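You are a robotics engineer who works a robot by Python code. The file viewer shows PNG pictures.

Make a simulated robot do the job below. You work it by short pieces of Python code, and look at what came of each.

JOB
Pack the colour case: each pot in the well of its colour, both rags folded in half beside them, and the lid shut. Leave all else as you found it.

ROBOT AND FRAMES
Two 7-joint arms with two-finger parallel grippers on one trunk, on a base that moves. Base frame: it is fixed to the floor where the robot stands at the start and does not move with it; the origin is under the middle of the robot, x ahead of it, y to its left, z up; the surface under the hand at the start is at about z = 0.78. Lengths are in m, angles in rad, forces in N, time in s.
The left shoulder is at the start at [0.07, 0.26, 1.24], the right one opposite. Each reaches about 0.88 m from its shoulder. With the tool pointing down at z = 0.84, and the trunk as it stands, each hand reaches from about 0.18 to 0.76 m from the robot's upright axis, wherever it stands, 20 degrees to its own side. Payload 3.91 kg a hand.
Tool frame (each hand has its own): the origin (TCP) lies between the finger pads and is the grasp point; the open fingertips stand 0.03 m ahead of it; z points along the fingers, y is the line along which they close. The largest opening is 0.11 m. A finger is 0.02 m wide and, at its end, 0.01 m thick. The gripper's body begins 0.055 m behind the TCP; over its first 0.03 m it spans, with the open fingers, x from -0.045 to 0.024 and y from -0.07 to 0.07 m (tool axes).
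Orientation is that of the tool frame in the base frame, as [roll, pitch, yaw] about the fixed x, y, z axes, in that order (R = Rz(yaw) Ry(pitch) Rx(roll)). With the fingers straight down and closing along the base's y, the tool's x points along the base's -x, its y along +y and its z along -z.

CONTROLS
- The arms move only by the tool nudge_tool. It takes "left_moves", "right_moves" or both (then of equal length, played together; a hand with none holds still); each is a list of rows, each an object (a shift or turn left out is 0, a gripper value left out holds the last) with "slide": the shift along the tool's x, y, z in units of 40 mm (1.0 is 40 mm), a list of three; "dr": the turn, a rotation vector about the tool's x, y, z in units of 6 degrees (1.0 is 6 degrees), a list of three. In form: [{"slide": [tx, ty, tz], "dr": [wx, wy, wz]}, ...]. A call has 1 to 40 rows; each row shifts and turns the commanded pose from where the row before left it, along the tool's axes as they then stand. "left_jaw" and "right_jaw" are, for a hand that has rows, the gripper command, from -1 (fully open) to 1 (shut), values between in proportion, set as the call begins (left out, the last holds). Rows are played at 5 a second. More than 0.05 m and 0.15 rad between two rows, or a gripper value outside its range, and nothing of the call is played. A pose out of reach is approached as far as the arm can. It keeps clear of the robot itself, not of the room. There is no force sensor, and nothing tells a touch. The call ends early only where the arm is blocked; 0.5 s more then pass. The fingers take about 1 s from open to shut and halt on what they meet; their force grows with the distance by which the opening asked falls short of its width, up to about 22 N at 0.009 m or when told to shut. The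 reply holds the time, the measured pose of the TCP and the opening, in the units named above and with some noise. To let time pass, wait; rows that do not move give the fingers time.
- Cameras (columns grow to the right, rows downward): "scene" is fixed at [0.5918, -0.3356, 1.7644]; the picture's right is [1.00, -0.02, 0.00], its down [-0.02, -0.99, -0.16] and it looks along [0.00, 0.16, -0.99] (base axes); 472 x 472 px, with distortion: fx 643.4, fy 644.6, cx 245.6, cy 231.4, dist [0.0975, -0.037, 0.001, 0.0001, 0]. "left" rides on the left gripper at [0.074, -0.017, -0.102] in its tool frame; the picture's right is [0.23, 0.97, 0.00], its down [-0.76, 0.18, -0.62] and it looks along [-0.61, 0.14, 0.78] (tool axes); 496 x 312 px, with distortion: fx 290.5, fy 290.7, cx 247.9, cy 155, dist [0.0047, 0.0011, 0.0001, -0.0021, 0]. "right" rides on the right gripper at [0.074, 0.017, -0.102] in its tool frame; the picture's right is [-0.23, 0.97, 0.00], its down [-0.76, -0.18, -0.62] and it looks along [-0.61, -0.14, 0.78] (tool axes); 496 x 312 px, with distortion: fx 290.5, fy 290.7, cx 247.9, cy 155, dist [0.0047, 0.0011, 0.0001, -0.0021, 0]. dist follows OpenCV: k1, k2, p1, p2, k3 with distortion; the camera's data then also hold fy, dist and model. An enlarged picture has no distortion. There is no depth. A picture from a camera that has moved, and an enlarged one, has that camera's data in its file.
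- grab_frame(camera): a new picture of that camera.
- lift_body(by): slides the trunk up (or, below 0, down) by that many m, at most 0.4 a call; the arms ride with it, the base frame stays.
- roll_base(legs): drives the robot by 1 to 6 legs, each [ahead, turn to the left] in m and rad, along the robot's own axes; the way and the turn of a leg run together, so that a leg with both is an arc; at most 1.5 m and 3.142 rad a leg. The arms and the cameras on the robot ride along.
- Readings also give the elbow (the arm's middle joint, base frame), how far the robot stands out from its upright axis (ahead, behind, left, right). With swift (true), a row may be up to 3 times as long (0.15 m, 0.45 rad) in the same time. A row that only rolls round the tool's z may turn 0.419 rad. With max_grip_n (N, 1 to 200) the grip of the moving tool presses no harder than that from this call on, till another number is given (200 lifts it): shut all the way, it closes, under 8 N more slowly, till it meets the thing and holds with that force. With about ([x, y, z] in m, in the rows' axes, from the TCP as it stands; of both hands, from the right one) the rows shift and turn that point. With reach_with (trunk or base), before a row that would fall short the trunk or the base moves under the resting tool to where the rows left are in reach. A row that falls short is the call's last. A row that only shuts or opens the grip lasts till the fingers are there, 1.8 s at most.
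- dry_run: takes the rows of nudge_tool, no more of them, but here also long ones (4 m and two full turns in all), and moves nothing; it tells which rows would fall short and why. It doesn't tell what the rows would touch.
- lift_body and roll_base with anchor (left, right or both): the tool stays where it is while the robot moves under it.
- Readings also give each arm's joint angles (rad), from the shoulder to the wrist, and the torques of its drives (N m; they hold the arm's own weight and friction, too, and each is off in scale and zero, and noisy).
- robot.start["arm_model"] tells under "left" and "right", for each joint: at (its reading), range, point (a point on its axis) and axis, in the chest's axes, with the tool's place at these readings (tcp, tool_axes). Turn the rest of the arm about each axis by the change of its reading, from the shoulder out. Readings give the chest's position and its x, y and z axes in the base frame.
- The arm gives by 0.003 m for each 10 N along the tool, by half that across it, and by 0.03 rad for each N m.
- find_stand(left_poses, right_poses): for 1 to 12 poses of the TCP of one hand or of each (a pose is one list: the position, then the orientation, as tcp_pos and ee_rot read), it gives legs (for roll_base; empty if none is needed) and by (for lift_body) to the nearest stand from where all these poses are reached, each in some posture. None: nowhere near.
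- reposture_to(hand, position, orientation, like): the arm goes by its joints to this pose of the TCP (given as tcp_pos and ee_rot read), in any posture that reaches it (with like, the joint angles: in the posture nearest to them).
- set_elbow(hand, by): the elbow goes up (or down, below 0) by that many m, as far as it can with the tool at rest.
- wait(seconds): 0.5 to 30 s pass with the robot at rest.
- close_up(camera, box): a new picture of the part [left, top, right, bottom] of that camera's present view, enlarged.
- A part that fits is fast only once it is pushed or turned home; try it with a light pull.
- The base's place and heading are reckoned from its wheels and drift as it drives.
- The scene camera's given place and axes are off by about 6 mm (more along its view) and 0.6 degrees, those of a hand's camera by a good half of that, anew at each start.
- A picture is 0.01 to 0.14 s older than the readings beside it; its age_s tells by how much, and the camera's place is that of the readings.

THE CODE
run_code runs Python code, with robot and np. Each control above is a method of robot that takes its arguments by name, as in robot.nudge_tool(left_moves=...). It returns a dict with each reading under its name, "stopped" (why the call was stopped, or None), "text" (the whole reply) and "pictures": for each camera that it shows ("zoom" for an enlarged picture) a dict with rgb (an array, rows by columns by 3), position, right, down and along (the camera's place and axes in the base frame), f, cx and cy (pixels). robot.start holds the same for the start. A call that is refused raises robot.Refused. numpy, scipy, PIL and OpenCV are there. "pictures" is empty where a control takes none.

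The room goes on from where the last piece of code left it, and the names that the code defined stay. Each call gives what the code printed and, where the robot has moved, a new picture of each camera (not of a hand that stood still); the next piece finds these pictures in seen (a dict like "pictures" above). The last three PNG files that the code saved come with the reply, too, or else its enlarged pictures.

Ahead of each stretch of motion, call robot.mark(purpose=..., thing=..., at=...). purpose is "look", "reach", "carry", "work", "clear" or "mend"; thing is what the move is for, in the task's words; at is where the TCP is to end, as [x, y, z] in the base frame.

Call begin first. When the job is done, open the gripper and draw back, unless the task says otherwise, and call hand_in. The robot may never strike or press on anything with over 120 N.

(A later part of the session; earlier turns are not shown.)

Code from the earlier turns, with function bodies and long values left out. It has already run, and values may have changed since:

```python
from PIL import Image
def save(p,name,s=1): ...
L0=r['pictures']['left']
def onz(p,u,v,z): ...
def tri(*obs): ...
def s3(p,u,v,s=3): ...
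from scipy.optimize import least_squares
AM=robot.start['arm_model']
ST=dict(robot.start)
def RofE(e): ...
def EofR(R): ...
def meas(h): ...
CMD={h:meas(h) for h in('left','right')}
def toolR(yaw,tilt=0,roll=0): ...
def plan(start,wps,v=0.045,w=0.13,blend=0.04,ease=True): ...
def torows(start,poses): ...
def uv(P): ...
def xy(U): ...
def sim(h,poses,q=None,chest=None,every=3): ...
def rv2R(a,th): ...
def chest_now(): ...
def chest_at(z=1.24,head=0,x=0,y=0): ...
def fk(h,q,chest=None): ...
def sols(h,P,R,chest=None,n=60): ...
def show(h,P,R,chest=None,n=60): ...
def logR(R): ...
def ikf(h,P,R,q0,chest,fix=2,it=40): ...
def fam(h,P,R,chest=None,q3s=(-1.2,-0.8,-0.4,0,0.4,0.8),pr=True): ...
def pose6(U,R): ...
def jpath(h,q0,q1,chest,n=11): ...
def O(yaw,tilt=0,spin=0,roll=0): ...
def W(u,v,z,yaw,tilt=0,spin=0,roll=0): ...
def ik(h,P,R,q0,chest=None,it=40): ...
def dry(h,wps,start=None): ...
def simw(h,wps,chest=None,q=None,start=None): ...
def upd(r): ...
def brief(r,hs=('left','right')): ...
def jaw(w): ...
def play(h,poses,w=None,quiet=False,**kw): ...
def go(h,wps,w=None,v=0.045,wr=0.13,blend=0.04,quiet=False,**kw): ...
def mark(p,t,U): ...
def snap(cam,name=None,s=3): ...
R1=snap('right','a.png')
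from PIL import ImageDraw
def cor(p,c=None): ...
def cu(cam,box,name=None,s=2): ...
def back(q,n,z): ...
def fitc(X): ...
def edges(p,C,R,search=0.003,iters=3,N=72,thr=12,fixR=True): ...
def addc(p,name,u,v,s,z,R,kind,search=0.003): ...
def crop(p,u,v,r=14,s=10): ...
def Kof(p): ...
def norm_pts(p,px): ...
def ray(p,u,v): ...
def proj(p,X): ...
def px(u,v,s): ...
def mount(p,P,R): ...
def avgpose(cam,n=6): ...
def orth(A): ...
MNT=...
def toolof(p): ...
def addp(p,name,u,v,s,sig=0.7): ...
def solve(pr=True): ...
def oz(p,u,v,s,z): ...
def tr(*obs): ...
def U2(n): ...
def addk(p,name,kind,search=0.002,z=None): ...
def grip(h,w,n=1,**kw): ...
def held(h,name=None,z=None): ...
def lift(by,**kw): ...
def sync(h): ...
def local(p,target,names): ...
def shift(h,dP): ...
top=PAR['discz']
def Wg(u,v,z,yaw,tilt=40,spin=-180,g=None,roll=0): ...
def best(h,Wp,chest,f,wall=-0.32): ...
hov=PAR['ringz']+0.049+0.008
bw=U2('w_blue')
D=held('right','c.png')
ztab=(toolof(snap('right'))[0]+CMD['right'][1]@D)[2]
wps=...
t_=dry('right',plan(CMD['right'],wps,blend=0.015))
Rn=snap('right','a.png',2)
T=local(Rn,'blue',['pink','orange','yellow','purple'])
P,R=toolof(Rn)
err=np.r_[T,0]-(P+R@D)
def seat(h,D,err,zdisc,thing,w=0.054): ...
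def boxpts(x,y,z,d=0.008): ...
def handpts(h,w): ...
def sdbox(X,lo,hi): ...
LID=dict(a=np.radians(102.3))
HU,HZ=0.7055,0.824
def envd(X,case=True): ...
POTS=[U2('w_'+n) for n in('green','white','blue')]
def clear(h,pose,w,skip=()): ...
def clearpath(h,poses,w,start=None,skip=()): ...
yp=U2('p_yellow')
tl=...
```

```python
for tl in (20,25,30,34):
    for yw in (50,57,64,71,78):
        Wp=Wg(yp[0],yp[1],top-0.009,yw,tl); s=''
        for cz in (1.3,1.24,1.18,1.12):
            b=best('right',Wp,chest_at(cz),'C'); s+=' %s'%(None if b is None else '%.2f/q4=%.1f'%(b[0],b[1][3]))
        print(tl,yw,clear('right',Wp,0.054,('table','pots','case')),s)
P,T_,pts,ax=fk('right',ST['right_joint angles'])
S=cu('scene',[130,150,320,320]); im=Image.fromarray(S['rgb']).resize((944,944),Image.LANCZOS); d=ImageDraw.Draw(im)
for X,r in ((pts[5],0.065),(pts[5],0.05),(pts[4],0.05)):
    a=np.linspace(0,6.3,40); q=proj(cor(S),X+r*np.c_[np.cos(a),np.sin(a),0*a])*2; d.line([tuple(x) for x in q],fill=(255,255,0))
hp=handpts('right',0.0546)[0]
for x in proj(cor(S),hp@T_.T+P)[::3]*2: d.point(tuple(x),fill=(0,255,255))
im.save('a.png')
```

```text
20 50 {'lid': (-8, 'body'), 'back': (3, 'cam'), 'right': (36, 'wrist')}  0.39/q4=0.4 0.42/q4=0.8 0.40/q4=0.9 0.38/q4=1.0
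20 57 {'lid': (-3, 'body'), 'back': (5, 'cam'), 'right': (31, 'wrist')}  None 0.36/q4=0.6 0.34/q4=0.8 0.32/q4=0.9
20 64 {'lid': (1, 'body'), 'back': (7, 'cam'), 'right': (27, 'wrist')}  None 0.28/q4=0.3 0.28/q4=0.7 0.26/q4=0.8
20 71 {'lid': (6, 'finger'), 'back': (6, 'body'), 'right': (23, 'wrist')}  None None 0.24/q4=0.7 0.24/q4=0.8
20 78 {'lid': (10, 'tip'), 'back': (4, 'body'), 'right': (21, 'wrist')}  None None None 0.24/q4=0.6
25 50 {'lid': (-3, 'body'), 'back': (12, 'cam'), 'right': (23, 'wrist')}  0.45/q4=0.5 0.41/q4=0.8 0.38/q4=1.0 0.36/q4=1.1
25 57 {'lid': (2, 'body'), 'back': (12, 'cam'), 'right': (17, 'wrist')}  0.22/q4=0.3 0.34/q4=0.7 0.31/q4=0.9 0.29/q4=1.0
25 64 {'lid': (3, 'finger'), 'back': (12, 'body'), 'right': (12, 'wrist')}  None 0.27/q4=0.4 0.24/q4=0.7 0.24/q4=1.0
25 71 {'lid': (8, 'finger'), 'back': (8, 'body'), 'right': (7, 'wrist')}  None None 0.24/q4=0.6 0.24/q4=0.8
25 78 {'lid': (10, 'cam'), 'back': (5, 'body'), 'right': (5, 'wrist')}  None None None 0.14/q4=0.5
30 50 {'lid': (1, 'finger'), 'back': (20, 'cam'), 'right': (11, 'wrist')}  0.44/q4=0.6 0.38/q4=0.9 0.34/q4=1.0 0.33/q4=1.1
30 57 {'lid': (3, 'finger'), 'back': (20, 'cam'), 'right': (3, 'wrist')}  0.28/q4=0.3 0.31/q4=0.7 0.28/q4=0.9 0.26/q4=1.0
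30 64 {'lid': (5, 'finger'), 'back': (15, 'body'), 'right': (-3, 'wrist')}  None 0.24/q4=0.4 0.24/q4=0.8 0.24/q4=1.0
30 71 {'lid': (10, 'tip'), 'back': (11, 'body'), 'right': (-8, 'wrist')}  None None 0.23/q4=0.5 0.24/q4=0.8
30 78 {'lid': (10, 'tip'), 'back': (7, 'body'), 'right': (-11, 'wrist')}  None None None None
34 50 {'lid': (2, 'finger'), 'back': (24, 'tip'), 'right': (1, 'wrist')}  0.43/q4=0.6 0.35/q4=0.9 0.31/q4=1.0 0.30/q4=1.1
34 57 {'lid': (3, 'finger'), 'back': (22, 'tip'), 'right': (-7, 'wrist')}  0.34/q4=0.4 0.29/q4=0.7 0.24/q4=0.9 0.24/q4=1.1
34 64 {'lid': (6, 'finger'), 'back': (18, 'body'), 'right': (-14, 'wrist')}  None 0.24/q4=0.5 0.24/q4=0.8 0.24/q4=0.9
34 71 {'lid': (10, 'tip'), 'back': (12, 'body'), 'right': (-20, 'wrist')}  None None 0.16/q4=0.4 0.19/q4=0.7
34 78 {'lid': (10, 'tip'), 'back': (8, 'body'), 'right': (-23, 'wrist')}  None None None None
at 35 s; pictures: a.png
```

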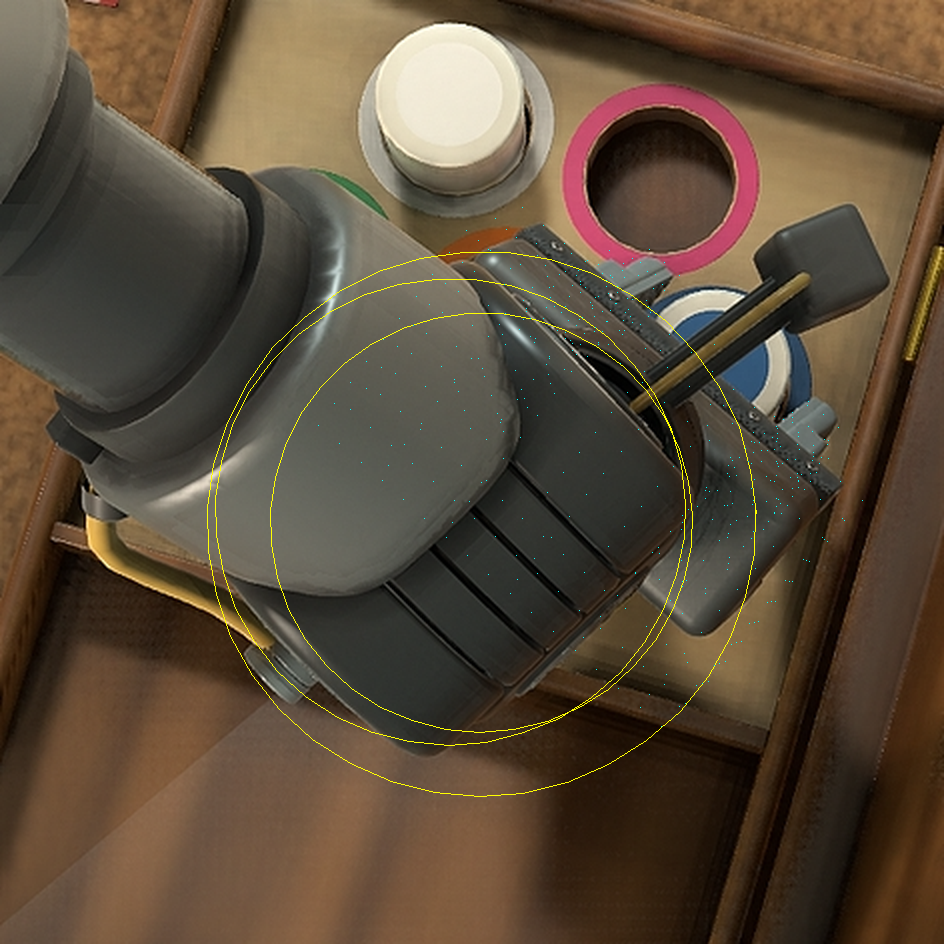

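```python
def virt(h,pose):
    m,M=MNT[h]; A=pose[1]@M; p=dict(R1 if h=='right' else L0); p.update(position=pose[0]+pose[1]@m,right=A[:,0],down=A[:,1],along=A[:,2],cam=h); return cor(p)
def armclear(h,q,chest=None):
    pts=fk(h,q,chest)[2]; X=np.array([pts[5],pts[4]]+[pts[3]*s+pts[4]*(1-s) for s in(.25,.5,.75,1)]); Rd=np.array([.052,.06,.05,.045,.05,.06]); out={}
    for k,d in envd(uv(X)).items(): i=np.argmin(d-Rd); out[k]=(round(float((d-Rd)[i])*1e3),['j6','j5','fa','fa','fa','elbow'][i])
    return out
peek=W(0.785,-0.15,1.15,60,42,-180)
q=virt('right',peek); print(uv(q['position'])); print(np.round(proj(q,xy([[0.785,v,0.83] for v in(-0.244,-0.2,-0.1,0,0.1,0.16)]))))
sync('right')
wps=[shift('right',[0,0,0.05]),W(0.66,-0.07,1.10,62,35,-180),peek]
qq=simw('right',wps); ps=plan(CMD['right'],wps,0.045,0.13,0.04); print(dry('right',ps)); print(clearpath('right',ps[1:],0.0546,ps[0])); print(armclear('right',qq))
side=Wg(0.735,-0.285,1.135,60,27)
qq=simw('right',[side],q=qq,start=peek); print(armclear('right',qq))
ch=chest_at(1.13); low=(side[0]-[0,0,0.24],side[1]); print(clear('right',low,0.0546))
for w_ in [Wg(yp[0]-0.004,yp[1]-0.02,0.85,71,27),Wg(yp[0],yp[1],top-0.009,71,27)]:
    qq=simw('right',[w_],ch,qq,low); print(armclear('right',qq,ch),clearpath('right',plan(low,[w_],0.01),0.0546,low)); low=w_
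yw_=U2('w_yellow')
simw('right',[Wg(0.74,-0.28,0.90,60,27),Wg(0.64,-0.2,0.90,60,27),Wg(yw_[0],yw_[1],0.89,70,27),Wg(yw_[0],yw_[1],0.83,70,27)],ch,qq,low);
```

```text
[ 0.792  -0.167   1.2785]
[[321. 211.]
 [302. 188.]
 [259. 138.]
 [219.  91.]
 [181.  46.]
 [159.  21.]]
[0.648 0.02  0.897] q [ 1.4  -0.4   2.2   1.21  0.93 -0.39 -0.16] err 0.000 elbow [ 0.44 -0.    1.29] (vmin -0.01) wrist [ 0.61 -0.06  1.07]
[ 0.66 -0.07  1.1 ] q [ 1.77 -0.29  2.08  1.66  1.44 -0.37 -0.6 ] err 0.000 elbow [ 0.47 -0.04  1.43] (vmin -0.04) wrist [ 0.61 -0.17  1.26]
[ 0.785 -0.15   1.15 ] q [ 1.76  0.1   2.11  1.02  1.4  -0.25 -0.31] err 0.000 elbow [ 0.52 -0.18  1.43] (vmin -0.18) wrist [ 0.72 -0.26  1.29]
every row is in reach
{'lid': (21, 'tip', 0), 'back': (7, 'tip', 9), 'right': (75, 'wrist', 9), 'table': (75, 'tip', 0), 'case': (36, 'tip', 0), 'pots': (18, 'tip', 0)}
{'lid': (190, 'j6'), 'back': (67, 'j6'), 'right': (45, 'j5'), 'table': (456, 'j6'), 'case': (418, 'j6'), 'pots': (475, 'j6')}
[ 0.731 -0.292  1.152] q [ 1.83  0.24  2.    1.15  1.47  0.03 -0.52] err 0.000 elbow [ 0.52 -0.23  1.45] (vmin -0.23) wrist [ 0.69 -0.37  1.32]
{'lid': (260, 'j6'), 'back': (100, 'j6'), 'right': (-58, 'j5'), 'table': (486, 'j6'), 'case': (468, 'j6'), 'pots': (556, 'j6')}
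{'lid': (35, 'tip'), 'back': (57, 'cam'), 'right': (-32, 'wrist'), 'table': (98, 'tip'), 'case': (74, 'tip'), 'pots': (267, 'tip')}
[ 0.77  -0.272  0.867] q [ 1.67  0.41  2.2   0.6   1.43  0.16 -0.37] err 0.000 elbow [ 0.52 -0.29  1.15] (vmin -0.29) wrist [ 0.74 -0.35  1.04]
{'lid': (82, 'j6'), 'back': (46, 'j6'), 'right': (-55, 'j5'), 'table': (201, 'j6'), 'case': (203, 'j6'), 'pots': (364, 'elbow')} {'lid': (19, 'tip', 6), 'back': (13, 'body', 7), 'right': (-32, 'wrist', 0), 'table': (53, 'tip', 7), 'case': (47, 'tip', 6), 'pots': (256, 'tip', 6)}
[ 0.774 -0.252  0.841] q [ 1.62  0.38  2.23  0.58  1.38  0.15 -0.35] err 0.000 elbow [ 0.52 -0.28  1.13] (vmin -0.28) wrist [ 0.75 -0.33  1.01]
{'lid': (62, 'j6'), 'back': (42, 'j6'), 'right': (-34, 'j5'), 'table': (175, 'j6'), 'case': (171, 'j6'), 'pots': (336, 'j6')} {'lid': (9, 'finger', 4), 'back': (9, 'body', 4), 'right': (-18, 'wrist', 0), 'table': (26, 'tip', 4), 'case': (39, 'tip', 3), 'pots': (239, 'tip', 4)}
[ 0.736 -0.287  0.917] q [ 1.84  0.23  2.    1.13  1.47  0.03 -0.5 ] err 0.000 elbow [ 0.52 -0.23  1.21] (vmin -0.25) wrist [ 0.69 -0.36  1.09]
[ 0.636 -0.207  0.917] q [ 1.92 -0.08  2.    1.8   1.47 -0.06 -0.84] err 0.000 elbow [ 0.49 -0.12  1.25] (vmin -0.19) wrist [ 0.59 -0.28  1.09]
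[ 0.614 -0.038  0.907] q [ 1.98 -0.4   2.22  1.8   1.32 -0.11 -0.68] err 0.000 elbow [ 0.43 -0.01  1.26] (vmin -0.08) wrist [ 0.58 -0.12  1.08]
[ 0.614 -0.038  0.847] q [ 1.86 -0.38  2.25  1.76  1.26 -0.2  -0.69] err 0.000 elbow [ 0.44 -0.01  1.21] (vmin -0.01) wrist [ 0.58 -0.12  1.02]
at 35 s; pictures: scene
```

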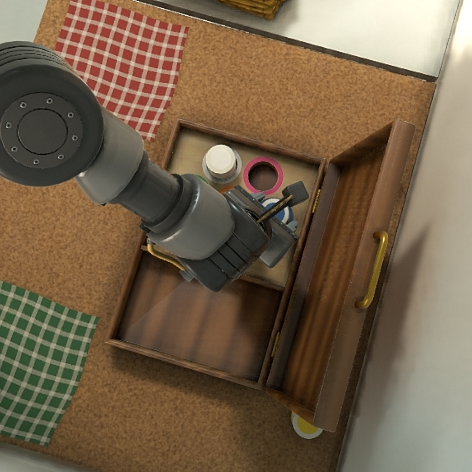

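```python
lo,hi=np.array(AM['right']['range']).T
for cz in (1.2,1.13):
  ch=chest_at(cz)
  for tl,yw in ((22,72),(26,70),(28,62),(32,52)):
    Wp=Wg(yp[0],yp[1],top-0.009,yw,tl); c=clear('right',Wp,0.052); print(cz,tl,yw,c['lid'],c['back'])
    q=np.array([1.62,0.38,2.23,0.58,1.38,0.15,-0.35])
    for q3 in (2.2,1.8,1.5,1.3,1.15,1.0,0.85,0.7):
        q[2]=q3; q,e=ikf('right',*Wp,q,ch); a=armclear('right',q,ch)
        print('   ',np.round(q,2),'e%.3f'%e,'m %.2f'%np.minimum(q-lo,hi-q).min(),a['right'],a['lid'],np.round(uv(fk('right',q,ch)[2][3]),2))
```

```text
1.2 22 72 (8, 'finger') (7, 'body')
    [ 1.4   0.46  2.2   0.16  1.34  0.13 -0.11] e0.005 m 0.13 (-13, 'j5') (45, 'j6') [ 0.51 -0.31  1.13]
    [ 1.41  0.36  1.8   0.27  1.38 -0.27 -0.04] e0.008 m 0.08 (15, 'j5') (44, 'j6') [ 0.52 -0.28  1.14]
    [ 1.38  0.37  1.5   0.14  1.34 -0.55  0.16] e0.006 m 0.10 (31, 'j6') (33, 'j5') [ 0.51 -0.29  1.14]
    [ 1.37  0.41  1.3  -0.02  1.23 -0.71  0.36] e0.001 m -0.05 (30, 'j6') (22, 'j5') [ 0.51 -0.3   1.14]
    [ 1.34  0.34  1.15  0.12  1.25 -0.88  0.34] e0.000 m 0.09 (30, 'j6') (8, 'j5') [ 0.52 -0.27  1.13]
    [ 1.3   0.29  1.    0.23  1.26 -1.05  0.35] e0.000 m 0.20 (30, 'j6') (-5, 'j5') [ 0.52 -0.25  1.12]
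    [ 1.25  0.26  0.85  0.32  1.25 -1.21  0.39] e0.000 m 0.22 (30, 'j6') (-15, 'j5') [ 0.51 -0.24  1.11]
    [ 1.19  0.24  0.7   0.42  1.21 -1.38  0.47] e0.000 m 0.26 (30, 'j6') (-22, 'j5') [ 0.51 -0.23  1.09]
1.2 26 70 (8, 'finger') (9, 'body')
    [ 1.4   0.46  2.2   0.23  1.33  0.04 -0.13] e0.001 m 0.14 (-24, 'j5') (58, 'j6') [ 0.51 -0.31  1.13]
    [ 1.37  0.44  1.8   0.1   1.34 -0.33  0.08] e0.003 m 0.07 (2, 'j5') (57, 'j6') [ 0.51 -0.31  1.13]
    [ 1.36  0.42  1.5   0.07  1.29 -0.61  0.23] e0.000 m 0.03 (18, 'j6') (43, 'j5') [ 0.51 -0.3   1.13]
    [ 1.34  0.34  1.3   0.2   1.31 -0.83  0.23] e0.000 m 0.16 (18, 'j6') (26, 'j5') [ 0.51 -0.27  1.13]
    [ 1.31  0.31  1.15  0.27  1.3  -0.99  0.26] e0.000 m 0.16 (18, 'j6') (14, 'j5') [ 0.51 -0.26  1.12]
    [ 1.26  0.28  1.    0.34  1.29 -1.15  0.31] e0.000 m 0.18 (18, 'j6') (3, 'j5') [ 0.51 -0.25  1.11]
    [ 1.21  0.25  0.85  0.42  1.26 -1.31  0.38] e0.000 m 0.21 (18, 'j6') (-6, 'j5') [ 0.51 -0.23  1.09]
    [ 1.14  0.23  0.7   0.52  1.2  -1.48  0.49] e0.000 m 0.27 (18, 'j6') (-11, 'j5') [ 0.5  -0.23  1.07]
1.2 28 62 (4, 'finger') (15, 'body')
    [ 1.5   0.32  2.2   0.66  1.26 -0.05 -0.28] e0.000 m 0.21 (-21, 'j5') (60, 'j6') [ 0.52 -0.26  1.16]
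    [ 1.41  0.28  1.8   0.54  1.37 -0.41 -0.06] e0.000 m 0.10 (3, 'j5') (60, 'j6') [ 0.52 -0.25  1.14]
    [ 1.34  0.25  1.5   0.5   1.4  -0.7   0.08] e0.000 m 0.07 (17, 'j6') (41, 'j5') [ 0.52 -0.24  1.12]
    [ 1.3   0.23  1.3   0.5   1.4  -0.9   0.17] e0.000 m 0.07 (17, 'j6') (25, 'j5') [ 0.51 -0.23  1.11]
    [ 1.25  0.22  1.15  0.51  1.39 -1.05  0.24] e0.000 m 0.08 (17, 'j6') (13, 'j5') [ 0.51 -0.23  1.1 ]
    [ 1.21  0.21  1.    0.54  1.37 -1.2   0.32] e0.000 m 0.10 (17, 'j6') (3, 'j5') [ 0.51 -0.22  1.09]
    [ 1.15  0.2   0.85  0.59  1.33 -1.36  0.41] e0.000 m 0.14 (17, 'j6') (-4, 'j5') [ 0.5  -0.22  1.07]
    [ 1.08  0.19  0.7   0.68  1.25 -1.52  0.56] e0.000 m 0.22 (17, 'j6') (-8, 'j5') [ 0.49 -0.21  1.05]
1.2 32 52 (3, 'finger') (23, 'cam')
    [ 1.55  0.25  2.2   0.91  1.2  -0.19 -0.28] e0.000 m 0.27 (-16, 'j5') (65, 'j6') [ 0.52 -0.23  1.17]
    [ 1.41  0.18  1.8   0.82  1.35 -0.54 -0.06] e0.000 m 0.12 (6, 'j5') (65, 'j6') [ 0.52 -0.21  1.14]
    [ 1.31  0.15  1.5   0.77  1.41 -0.81  0.09] e0.000 m 0.06 (17, 'j6') (43, 'j5') [ 0.51 -0.2   1.11]
    [ 1.25  0.14  1.3   0.76  1.43 -1.    0.2 ] e0.000 m 0.04 (17, 'j6') (28, 'j5') [ 0.51 -0.2   1.09]
    [ 1.19  0.14  1.15  0.76  1.42 -1.14  0.29] e0.000 m 0.04 (17, 'j6') (18, 'j5') [ 0.5  -0.2   1.07]
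    [ 1.13  0.14  1.    0.78  1.4  -1.29  0.39] e0.000 m 0.06 (17, 'j6') (9, 'j5') [ 0.5  -0.2   1.06]
    [ 1.07  0.14  0.85  0.82  1.35 -1.43  0.52] e0.000 m 0.12 (17, 'j6') (4, 'j5') [ 0.49 -0.2   1.04]
    [ 0.97  0.13  0.7   0.93  1.17 -1.59  0.78] e0.000 m 0.30 (17, 'j6') (7, 'j5') [ 0.47 -0.2   1.01]
1.13 22 72 (8, 'finger') (7, 'body')
    [ 1.62  0.36  2.2   0.53  1.38  0.21 -0.3 ] e0.000 m 0.09 (-17, 'j5') (46, 'j6') [ 0.52 -0.27  1.13]
    [ 1.53  0.39  1.8   0.23  1.49 -0.19 -0.02] e0.000 m -0.02 (7, 'j5') (46, 'j6') [ 0.52 -0.29  1.11]
    [ 1.5   0.38  1.5   0.15  1.48 -0.49  0.1 ] e0.000 m -0.02 (30, 'j6') (38, 'j5') [ 0.52 -0.29  1.11]
    [ 1.48  0.35  1.3   0.17  1.48 -0.69  0.14] e0.000 m -0.02 (29, 'j6') (23, 'j5') [ 0.52 -0.28  1.11]
    [ 1.46  0.33  1.15  0.2   1.48 -0.85  0.16] e0.000 m -0.02 (30, 'j6') (11, 'j5') [ 0.52 -0.26  1.1 ]
    [ 1.43  0.31  1.    0.23  1.48 -1.    0.19] e0.000 m -0.02 (30, 'j6') (-1, 'j5') [ 0.52 -0.25  1.1 ]
    [ 1.4   0.29  0.85  0.26  1.48 -1.16  0.22] e0.000 m -0.02 (30, 'j6') (-13, 'j5') [ 0.52 -0.24  1.09]
    [ 1.36  0.28  0.7   0.3   1.48 -1.32  0.25] e0.000 m -0.01 (30, 'j6') (-24, 'j5') [ 0.52 -0.24  1.08]
1.13 26 70 (8, 'finger') (9, 'body')
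    [ 1.62  0.36  2.2   0.6   1.38  0.13 -0.34] e0.000 m 0.09 (-29, 'j5') (58, 'j6') [ 0.52 -0.27  1.13]
    [ 1.53  0.35  1.8   0.41  1.5  -0.27 -0.12] e0.000 m -0.04 (-5, 'j5') (58, 'j6') [ 0.52 -0.27  1.11]
    [ 1.48  0.34  1.5   0.33  1.53 -0.57 -0.  ] e0.000 m -0.06 (18, 'j6') (47, 'j5') [ 0.52 -0.27  1.1 ]
    [ 1.45  0.32  1.3   0.31  1.53 -0.78  0.06] e0.000 m -0.06 (18, 'j6') (31, 'j5') [ 0.52 -0.26  1.1 ]
    [ 1.43  0.31  1.15  0.31  1.53 -0.93  0.1 ] e0.000 m -0.06 (18, 'j6') (19, 'j5') [ 0.52 -0.26  1.09]
    [ 1.4   0.3   1.    0.32  1.53 -1.09  0.14] e0.000 m -0.06 (18, 'j6') (7, 'j5') [ 0.52 -0.25  1.09]
    [ 1.37  0.29  0.85  0.34  1.52 -1.25  0.18] e0.000 m -0.06 (18, 'j6') (-4, 'j5') [ 0.52 -0.24  1.08]
    [ 1.33  0.28  0.7   0.37  1.52 -1.41  0.22] e0.000 m -0.05 (18, 'j6') (-13, 'j5') [ 0.52 -0.24  1.07]
1.13 28 62 (4, 'finger') (15, 'body')
    [ 1.68  0.29  2.2   0.84  1.31  0.05 -0.37] e0.000 m 0.16 (-25, 'j5') (60, 'j6') [ 0.52 -0.25  1.15]
    [ 1.55  0.25  1.8   0.7   1.49 -0.32 -0.17] e0.000 m -0.02 (-4, 'j5') (60, 'j6') [ 0.52 -0.23  1.12]
    [ 1.47  0.23  1.5   0.61  1.57 -0.62 -0.05] e0.000 m -0.10 (17, 'j5') (49, 'j5') [ 0.52 -0.23  1.1 ]
    [ 1.42  0.23  1.3   0.57  1.6  -0.83  0.02] e0.000 m -0.13 (17, 'j6') (33, 'j5') [ 0.52 -0.23  1.08]
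    [ 1.38  0.23  1.15  0.54  1.62 -0.98  0.06] e0.000 m -0.15 (17, 'j6') (20, 'j5') [ 0.52 -0.23  1.07]
    [ 1.35  0.24  1.    0.52  1.63 -1.13  0.11] e0.000 m -0.16 (17, 'j6') (9, 'j5') [ 0.52 -0.23  1.07]
    [ 1.31  0.24  0.85  0.51  1.63 -1.29  0.16] e0.000 m -0.17 (17, 'j6') (-2, 'j5') [ 0.52 -0.23  1.06]
    [ 1.27  0.25  0.7   0.51  1.63 -1.44  0.21] e0.000 m -0.17 (17, 'j6') (-11, 'j5') [ 0.51 -0.23  1.05]
1.13 32 52 (3, 'finger') (23, 'cam')
    [ 1.71  0.23  2.2   1.06  1.24 -0.09 -0.36] e0.000 m 0.22 (-21, 'j5') (65, 'j6') [ 0.52 -0.22  1.16]
    [ 1.56  0.16  1.8   0.94  1.46 -0.43 -0.16] e0.000 m 0.00 (-3, 'j5') (65, 'j6') [ 0.52 -0.2   1.12]
    [ 1.44  0.14  1.5   0.86  1.58 -0.71 -0.04] e0.000 m -0.11 (17, 'j5') (53, 'j5') [ 0.52 -0.2   1.09]
    [ 1.37  0.15  1.3   0.82  1.64 -0.9   0.02] e0.000 m -0.18 (17, 'j6') (37, 'j5') [ 0.52 -0.2   1.07]
    [ 1.32  0.16  1.15  0.78  1.68 -1.05  0.07] e0.000 m -0.21 (17, 'j6') (26, 'j5') [ 0.52 -0.2   1.05]
    [ 1.28  0.17  1.    0.75  1.71 -1.2   0.12] e0.000 m -0.25 (17, 'j6') (15, 'j5') [ 0.51 -0.21  1.04]
    [ 1.24  0.19  0.85  0.73  1.74 -1.35  0.17] e0.000 m -0.28 (17, 'j6') (5, 'j5') [ 0.51 -0.21  1.03]
    [ 1.2   0.21  0.7   0.7   1.76 -1.5   0.22] e0.000 m -0.30 (17, 'j6') (-4, 'j5') [ 0.51 -0.22  1.02]
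at 35 s; pictures: none, as the robot has not moved
```

```python
peek=W(0.781,-0.17,1.15,55,42,-180)
wps=[shift('right',[0,0,0.05]),W(0.665,-0.08,1.10,60,35,-180),peek]
qq=simw('right',wps); ps=plan(CMD['right'],wps,0.045,0.13,0.04); t_=dry('right',ps); print(t_); assert t_.startswith('every')
print(clearpath('right',ps[1:],0.0546,ps[0])); print(armclear('right',qq))
mark('look','strip behind the lid, on the way to the yellow pot',uv(peek[0]))
play('right',ps)
Rk=snap('right','a.png',3)
```

```text
[0.648 0.02  0.897] q [ 1.4  -0.4   2.2   1.21  0.93 -0.39 -0.16] err 0.000 elbow [ 0.44 -0.    1.29] (vmin -0.01) wrist [ 0.61 -0.06  1.07]
[ 0.665 -0.08   1.1  ] q [ 1.76 -0.28  2.07  1.66  1.43 -0.38 -0.57] err 0.000 elbow [ 0.47 -0.04  1.43] (vmin -0.04) wrist [ 0.61 -0.17  1.26]
[ 0.781 -0.17   1.15 ] q [ 1.78  0.08  2.08  1.12  1.39 -0.29 -0.31] err 0.000 elbow [ 0.52 -0.17  1.43] (vmin -0.17) wrist [ 0.71 -0.27  1.29]
every row is in reach
{'lid': (20, 'tip', 0), 'back': (11, 'tip', 9), 'right': (61, 'wrist', 9), 'table': (75, 'tip', 0), 'case': (36, 'tip', 0), 'pots': (18, 'tip', 0)}
{'lid': (195, 'j6'), 'back': (80, 'j6'), 'right': (34, 'j5'), 'table': (456, 'j6'), 'case': (419, 'j6'), 'pots': (480, 'j6')}
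stopped: None t 37.9 chest [0.0011, 0.001, 1.3702]
right uv [ 0.7853 -0.1705  1.1525] dP(mm) [ 4.3 -0.5  2.5] dR(deg) [0.14 0.4  0.22] w 0.0546 
   q [1.84, 0.141, 2.257, 1.138, 1.286, -0.143, -0.37] elbow [ 0.517 -0.191  1.451] tq [27.79, -3.01, -3.38, -4.45, 0.46, -0.77, -0.02]
at 38 s; pictures: scene, right, a.png
```

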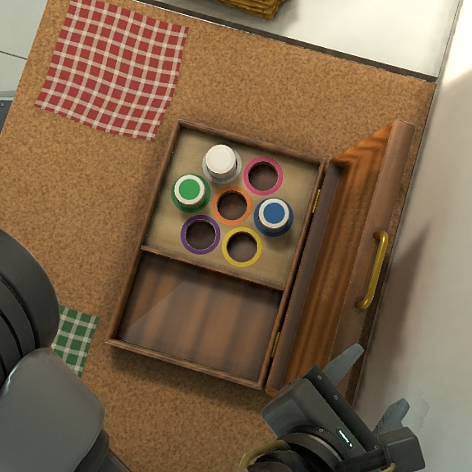

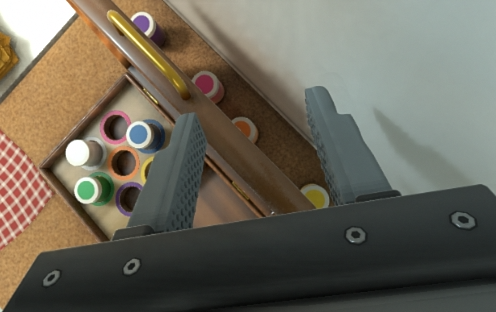

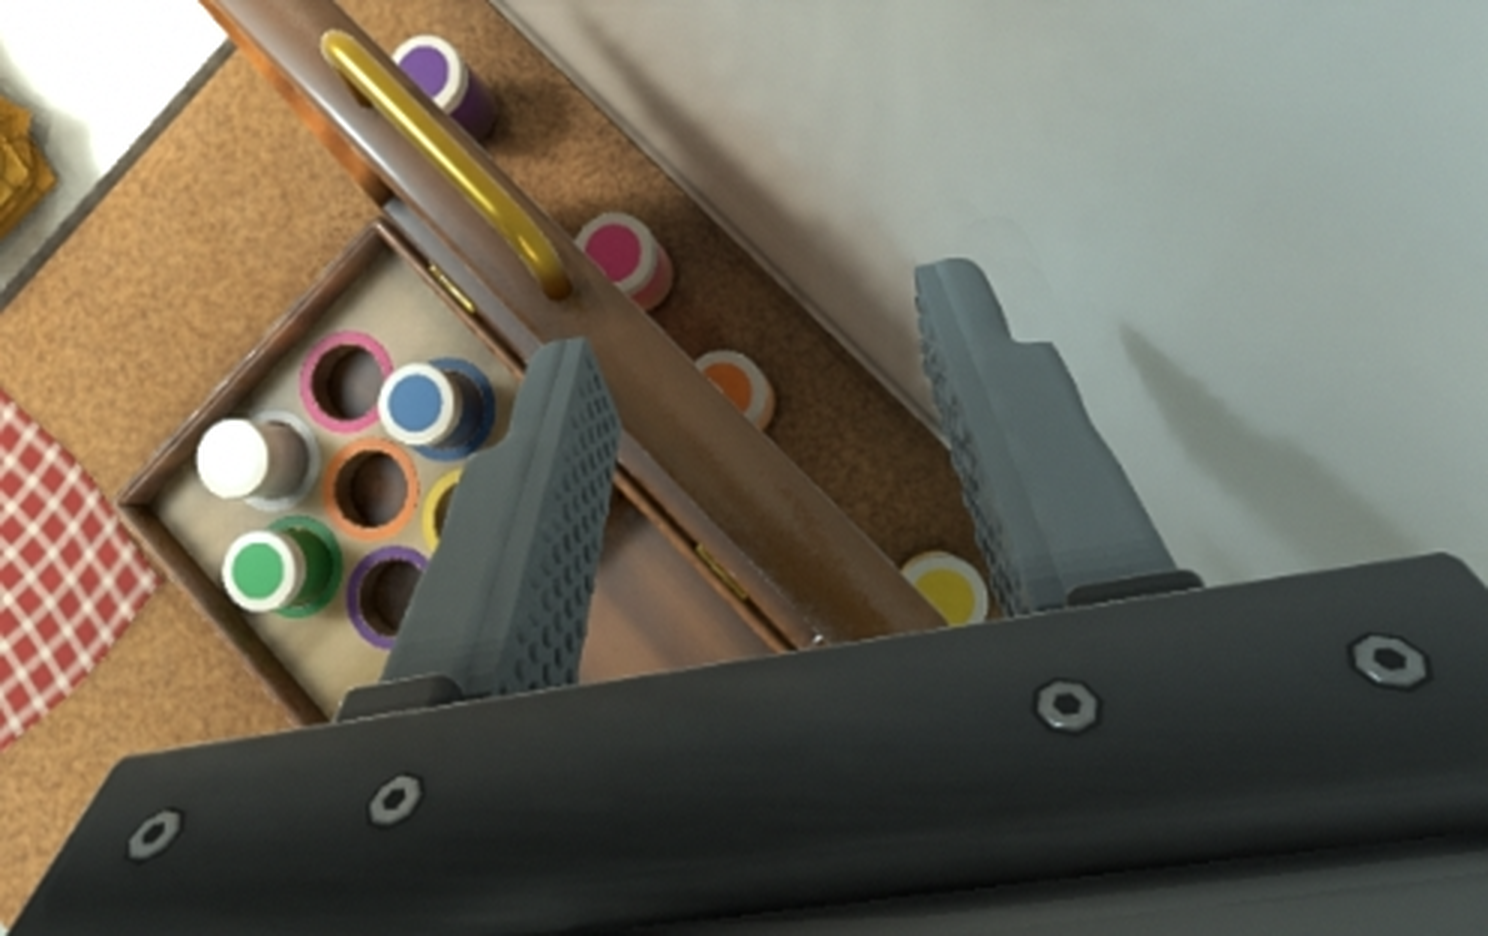

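```python
Rk1=cu('right',[90,0,280,150],'a.png',3)
Sh=cu('scene',[335,220,425,320],'b.png',2)
Lh=cu('left',[0,60,120,160],'c.png',2)
```

```text
at 38 s; pictures: a.png, b.png, c.png
```

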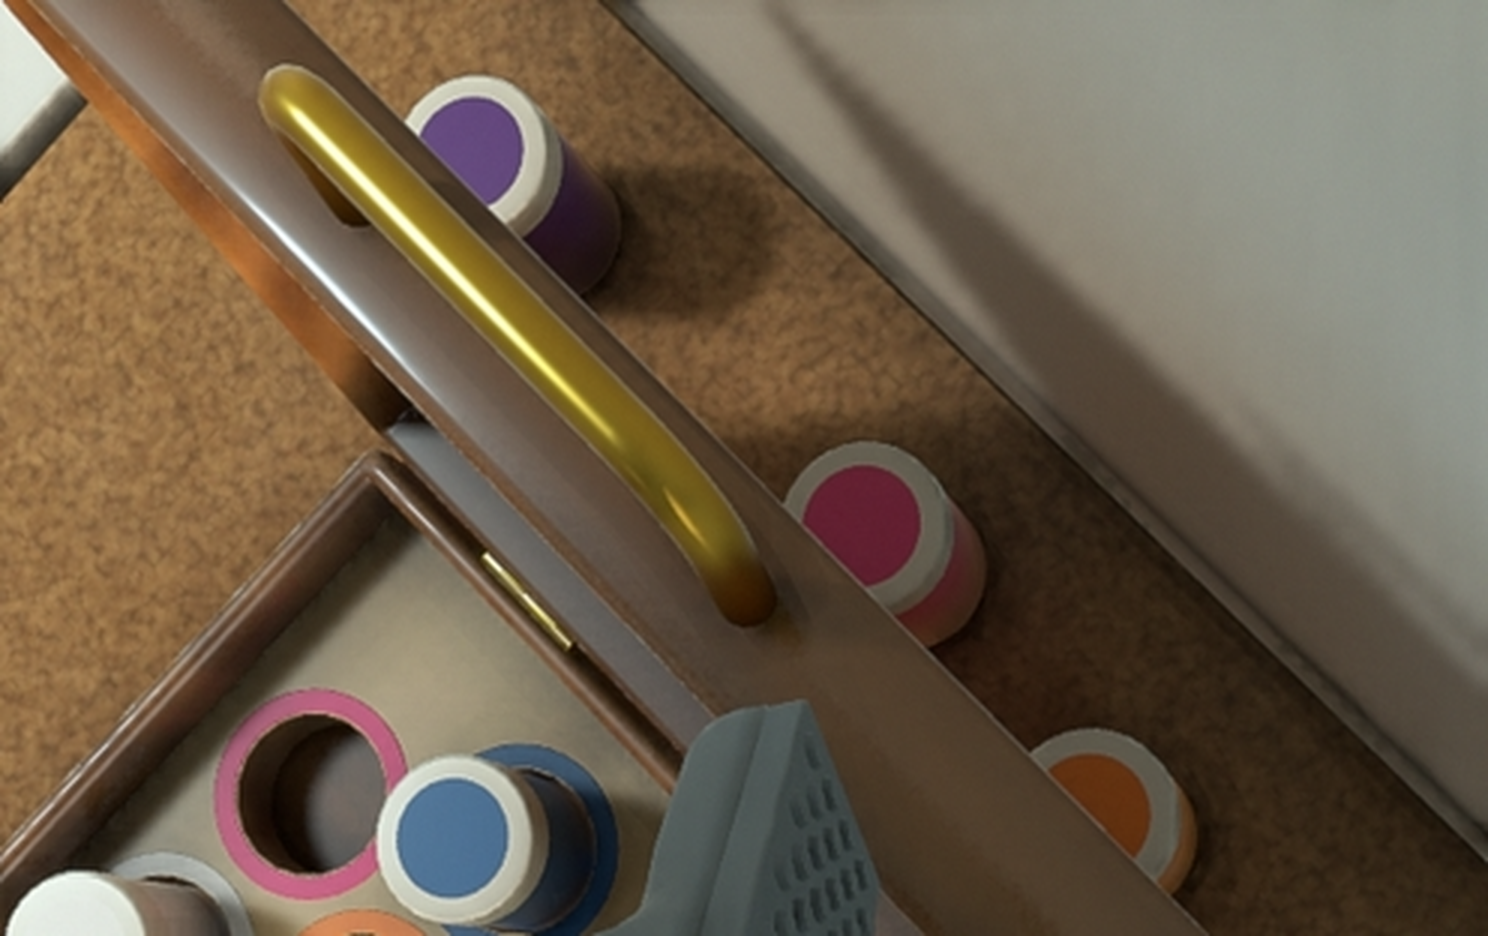

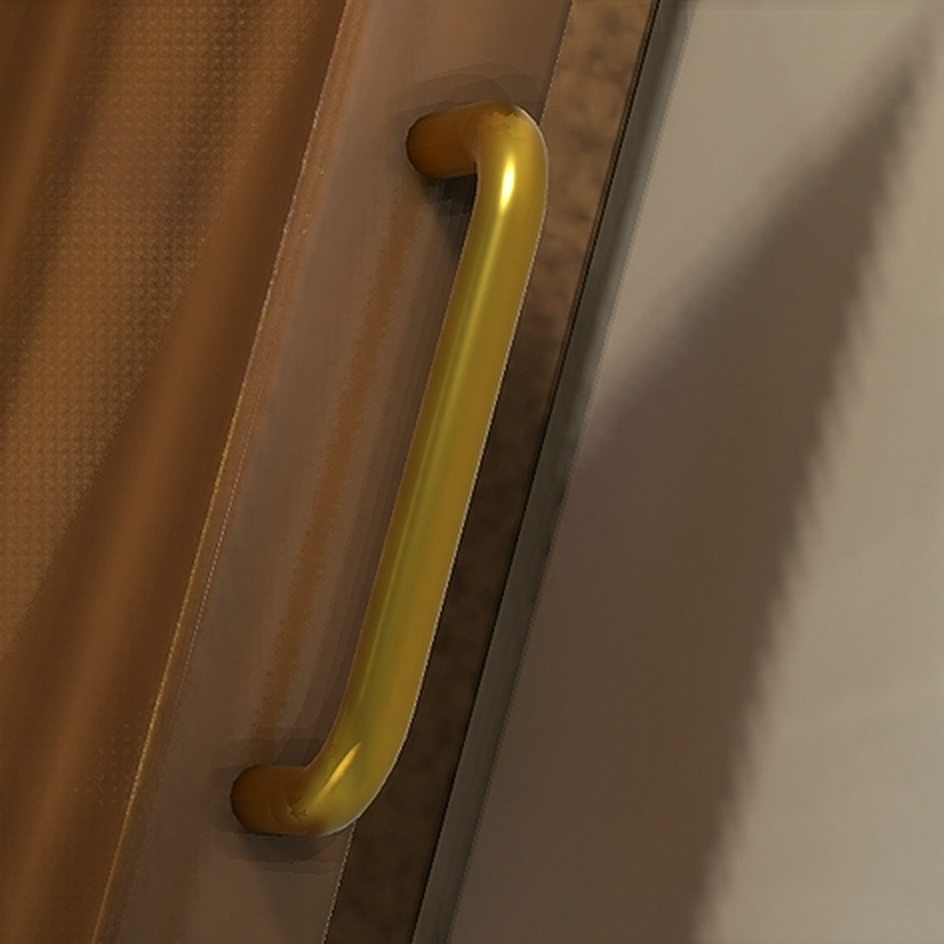

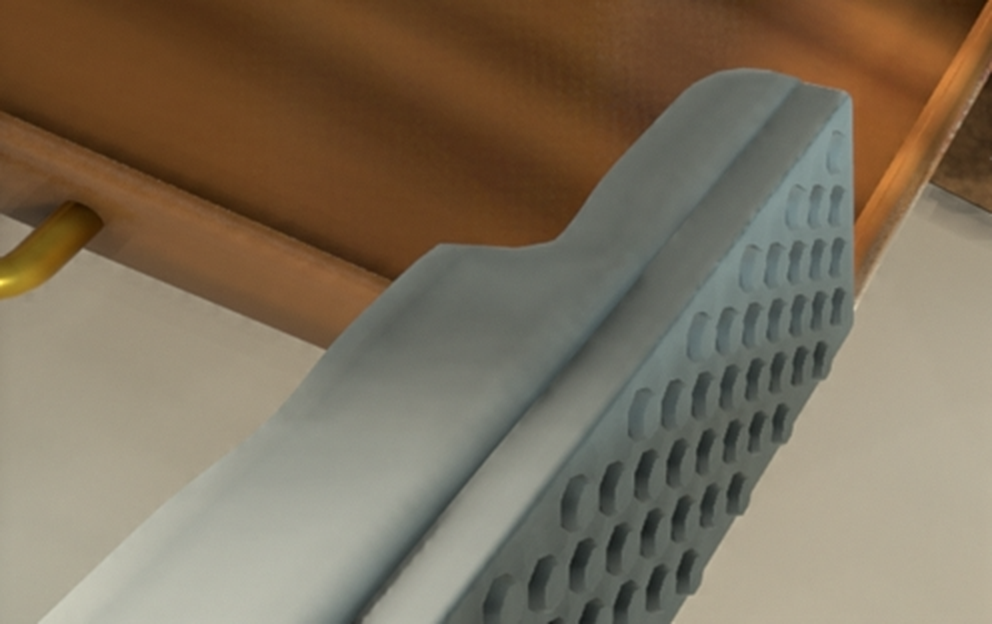

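```python
addc(Rk1,'p_pink',860,525,3,top,0.0158,'disc',0.002); addc(Rk1,'p_orange',1088,812,3,top,0.0158,'disc',0.002)
addk(Rk1,'p_purple','disc',0.003); addk(Rk1,'w_pink','ring',0.003)
E=[(Sh,2,[(467,235),(430,385),(390,545),(352,690),(540,235),(503,385),(464,545),(420,710),(440,113),(480,103),(440,179),(520,108),(545,150),(260,766),(300,768),(260,831),(310,836),(360,818),(392,775)]),
   (Rk1,3,[(340,103),(450,215),(560,326),(650,417),(700,468),(290,141),(400,252),(500,354),(600,456),(260,100),(285,65),(300,165),(335,215),(735,510),(768,580),(670,535),(715,605)]),
   (Lh,2,[(30,238),(55,212),(90,240),(50,278),(10,298),(5,254)])]
rays=[ray(cor(p),*px(u,v,s)) for p,s,L in E for u,v in L]
def centre(x):
    u,z,v0,v1,rc,r=x; a=LID['a']; e1=np.array([-np.cos(a),0,np.sin(a)]); B=np.array([u,0,z]); ev=np.array([0,1,0.]); t=np.linspace(0,np.pi/2,30)[:,None]; s=np.linspace(0,1,150)[:,None]
    return xy(np.vstack([B+ev*v0-e1*(rc+s*0.03),B+ev*v1-e1*(rc+s*0.03),B+ev*(v0+rc+s*(v1-v0-2*rc)),B+ev*(v0+rc-rc*np.cos(t))-e1*(rc-rc*np.sin(t)),B+ev*(v1-rc+rc*np.cos(t))-e1*(rc-rc*np.sin(t))]))
def rs(x):
    C=centre(x); return np.array([np.linalg.norm(np.cross(C-o,d),axis=1).min()-x[5] for o,d in rays])
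o=least_squares(rs,[0.774,1.078,-0.087,-0.005,0.012,0.004],x_scale=1e-3,loss='soft_l1',f_scale=1e-3,diff_step=1e-4); print(o.x,np.round(o.fun*1e3,1))
print('post base L',tr((Sh,438,146,2),(Rk1,358,205,3),(Lh,80,217,2)),'R',tr((Sh,263,798,2),(Rk1,745,597,3)))
print('lid outer top edge',oz(Rk1,290,0,3,1.05),oz(Rk1,1205,930,3,1.05),oz(Sh,572,0,2,1.05),oz(Sh,328,940,2,1.05))
print('table back edge',oz(Rk1,603,0,3,0.783),oz(Rk1,1488,862,3,0.783),oz(Sh,657,0,2,0.783))
```

```text
right p_pink 52 [0.7862 0.0067 0.8326] R 0.0159
right p_orange 35 [ 0.7745 -0.0902  0.8326] R 0.0160
right p_purple 46 off mm [1.3 2. ] R 0.0157
right w_pink 44 off mm [2.  0.5] R 0.0304
[ 0.7764  1.0775 -0.0849 -0.006   0.0058  0.0038] [ 0.5  0.3  0.1  0.2 -0.3 -0.2  0.1 -0.   0.9  1.1 -1.  -0.2 -1.5 -0.2
 -0.1  0.   0.2 -1.4 -1.1  0.9  0.8  0.7  0.6  0.6 -1.4 -2.7 -0.8 -0.7
  1.2  2.6 -0.6 -0.5  0.5  0.  -0.1 -0.1  0.3  0.6 -0.8 -0.9 -0.1  1. ]
post base L (array([ 0.7706, -0.0062,  1.0567]), [0.0013, 0.0013, 0.0003]) R (array([ 0.7705, -0.0846,  1.053 ]), [0.0013, 0.0013])
lid outer top edge [0.7851 0.0291 1.05  ] [ 0.7833 -0.1589  1.05  ] [0.7813 0.0164 1.05  ] [ 0.7813 -0.0988  1.05  ]
table back edge [0.8429 0.2002 0.783 ] [ 0.8404 -0.1676  0.783 ] [0.838  0.0793 0.783 ]
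at 38 s; pictures: none, as the robot has not moved
```

```python
BAR=np.array([0.7755,-0.0455,1.078]); GH=np.array([0,0,0.020])
def arc(bar,ang,roll,tilt=35,yaw=90):
    "bar position after turning the lid by ang (deg, + is toward shut)"
    d=bar-[HU,0,HZ]; a=np.radians(ang); B=np.array([HU+d[0]*np.cos(a)-d[2]*np.sin(a),bar[1],HZ+d[0]*np.sin(a)+d[2]*np.cos(a)])
    return Wg(*B,yaw,tilt,-180,GH,roll)
sync('right')
g0=arc(BAR,0,-20); pre=(g0[0]-g0[1][:,2]*0.03,g0[1])
wps=[pre,g0]+[arc(BAR,a,-20*(1-a/102.8)) for a in (20,40,60,80,102.8)]
simw('right',wps); print(dry('right',wps))
print(clearpath('right',plan(CMD['right'],[pre,g0],0.02),0.022)); print(uv(pre[0]),uv(CMD['right'][0]))
for tl in (20,28):
    simw('right',[arc(BAR,a,-20*(1-a/102.8),tl) for a in (0,20,40,60,80,102.8)])
```

```text
[ 0.761 -0.074  1.116] q [ 1.75 -0.05  2.19  1.13  1.32 -0.24 -0.91] err 0.000 elbow [ 0.51 -0.12  1.42] (vmin -0.18) wrist [ 0.71 -0.18  1.26]
[ 0.77  -0.057  1.093] q [ 1.7  -0.06  2.22  1.04  1.25 -0.25 -0.84] err 0.000 elbow [ 0.51 -0.12  1.4 ] (vmin -0.12) wrist [ 0.72 -0.17  1.24]
[ 0.68  -0.057  1.102] q [ 1.78 -0.21  2.16  1.52  1.42 -0.31 -1.11] err 0.000 elbow [ 0.48 -0.06  1.43] (vmin -0.09) wrist [ 0.64 -0.17  1.25]
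[ 0.592 -0.057  1.08 ] q [ 1.8  -0.27  2.24  1.86  1.47 -0.32 -1.37] err 0.000 elbow [ 0.47 -0.04  1.43] (vmin -0.05) wrist [ 0.56 -0.17  1.23]
[ 0.518 -0.057  1.028] q [ 1.71 -0.27  2.34  2.04  1.47 -0.4  -1.57] err 0.000 elbow [ 0.47 -0.04  1.4 ] (vmin -0.04) wrist [ 0.5  -0.17  1.18]
[ 0.466 -0.057  0.953] q [ 1.53 -0.26  2.42  2.01  1.44 -0.51 -1.63] err 0.000 elbow [ 0.48 -0.04  1.33] (vmin -0.04) wrist [ 0.45 -0.17  1.11]
[ 0.442 -0.057  0.852] q [ 1.3  -0.23  2.47  1.73  1.31 -0.57 -1.44] err 0.000 elbow [ 0.46 -0.06  1.25] (vmin -0.06) wrist [ 0.44 -0.17  1.01]
every row is in reach
{'lid': (3, 'tip', 7), 'back': (15, 'body', 0), 'right': (64, 'wrist', 0), 'table': (274, 'tip', 7), 'case': (241, 'tip', 7), 'pots': (242, 'tip', 7)}
[ 0.7615 -0.0742  1.1165] [ 0.7855 -0.1704  1.1529]
[ 0.769 -0.052  1.096] q [ 1.73 -0.23  2.11  1.15  1.11 -0.14 -0.71] err 0.000 elbow [ 0.48 -0.06  1.41] (vmin -0.17) wrist [ 0.71 -0.12  1.26]
[ 0.679 -0.052  1.105] q [ 1.8  -0.39  2.08  1.58  1.25 -0.22 -0.92] err 0.000 elbow [ 0.45 -0.    1.44] (vmin -0.04) wrist [ 0.63 -0.12  1.28]
[ 0.592 -0.052  1.082] q [ 1.94 -0.4   2.37  1.92  1.08 -0.22 -1.16] err 0.000 elbow [ 0.43 -0.    1.48] (vmin -0.00) wrist [ 0.55 -0.12  1.26]
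[ 0.518 -0.052  1.03 ] q [ 1.88 -0.4   2.5   2.09  1.02 -0.35 -1.28] err 0.000 elbow [0.44 0.   1.46] (vmin 0.00) wrist [ 0.49 -0.12  1.21]
[ 0.466 -0.052  0.956] q [ 1.7  -0.4   2.56  2.07  0.98 -0.48 -1.3 ] err 0.000 elbow [0.45 0.01 1.39] (vmin 0.00) wrist [ 0.45 -0.12  1.13]
[ 0.442 -0.052  0.855] q [ 1.44 -0.38  2.57  1.83  0.9  -0.5  -1.16] err 0.000 elbow [ 0.44 -0.    1.3 ] (vmin -0.00) wrist [ 0.44 -0.12  1.03]
[ 0.769 -0.055  1.095] q [ 1.72 -0.14  2.16  1.11  1.19 -0.21 -0.79] err 0.000 elbow [ 0.5  -0.09  1.41] (vmin -0.17) wrist [ 0.71 -0.14  1.25]
[ 0.68  -0.055  1.104] q [ 1.79 -0.3   2.12  1.55  1.34 -0.28 -1.02] err 0.000 elbow [ 0.47 -0.03  1.44] (vmin -0.07) wrist [ 0.63 -0.14  1.26]
[ 0.592 -0.055  1.081] q [ 1.79 -0.39  2.14  1.88  1.43 -0.33 -1.25] err 0.000 elbow [ 0.45 -0.    1.43] (vmin -0.02) wrist [ 0.56 -0.14  1.24]
[ 0.518 -0.055  1.029] q [ 1.72 -0.4   2.27  2.06  1.4  -0.41 -1.42] err 0.000 elbow [0.45 0.   1.4 ] (vmin -0.00) wrist [ 0.49 -0.14  1.2 ]
[ 0.466 -0.055  0.955] q [ 1.55 -0.39  2.34  2.04  1.36 -0.54 -1.46] err 0.000 elbow [0.45 0.   1.34] (vmin 0.00) wrist [ 0.45 -0.14  1.12]
[ 0.442 -0.055  0.854] q [ 1.32 -0.36  2.39  1.78  1.22 -0.6  -1.28] err 0.000 elbow [ 0.44 -0.01  1.26] (vmin -0.01) wrist [ 0.44 -0.14  1.02]
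at 38 s; pictures: scene
```

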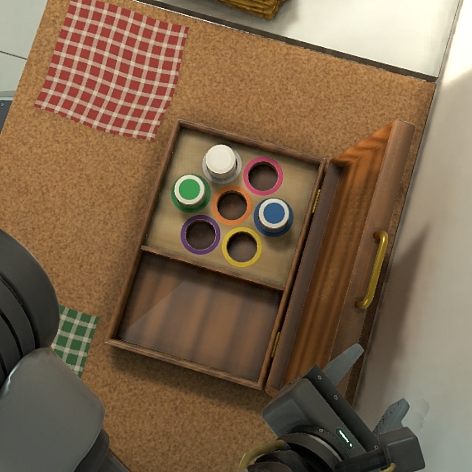

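```python
def sync(h,k=0.25):
    p=robot.grab_frame(camera=h)['pictures'][h]; p['cam']=h; P,R=toolof(p); m=meas(h)
    CMD[h]=((P+m[0])/2,orth((1-k)*CMD[h][1]+k*(R+m[1])/2))
g0=arc(BAR,0,-20,30); pre=(g0[0]-g0[1][:,2]*0.028,g0[1])
mark('reach','lid handle',uv(g0[0]))
go('right',[pre],w=0.023,v=0.03)
def overlay(p,X,name,s=2,col=(0,255,255)):
    im=Image.fromarray(p['rgb']).resize((p['rgb'].shape[1]*s,p['rgb'].shape[0]*s),Image.LANCZOS); d=ImageDraw.Draw(im)
    for x in (proj(cor(p),X)+.5)*s-.5: d.ellipse([x[0]-1,x[1]-1,x[0]+1,x[1]+1],fill=col)
    im.save(name)
p=cu('right',[130,30,390,230]); overlay(p,centre([0.7755,1.078,-0.085,-0.006,0.006,0.004])[::5],'a.png',3)
```

```text
stopped: None t 39.8 chest [0.0008, 0.0012, 1.3702]
right uv [ 0.7572 -0.0678  1.1142] dP(mm) [-4.   1.7 -2.9] dR(deg) [-0.2  -0.18 -0.03] w 0.0233 
   q [1.754, -0.141, 2.135, 1.194, 1.265, -0.243, -0.866] elbow [ 0.495 -0.089  1.424] tq [28.42, -0.15, -4.23, -4.02, 0.35, -0.64, 0.02]
at 40 s; pictures: scene, right, a.png
```

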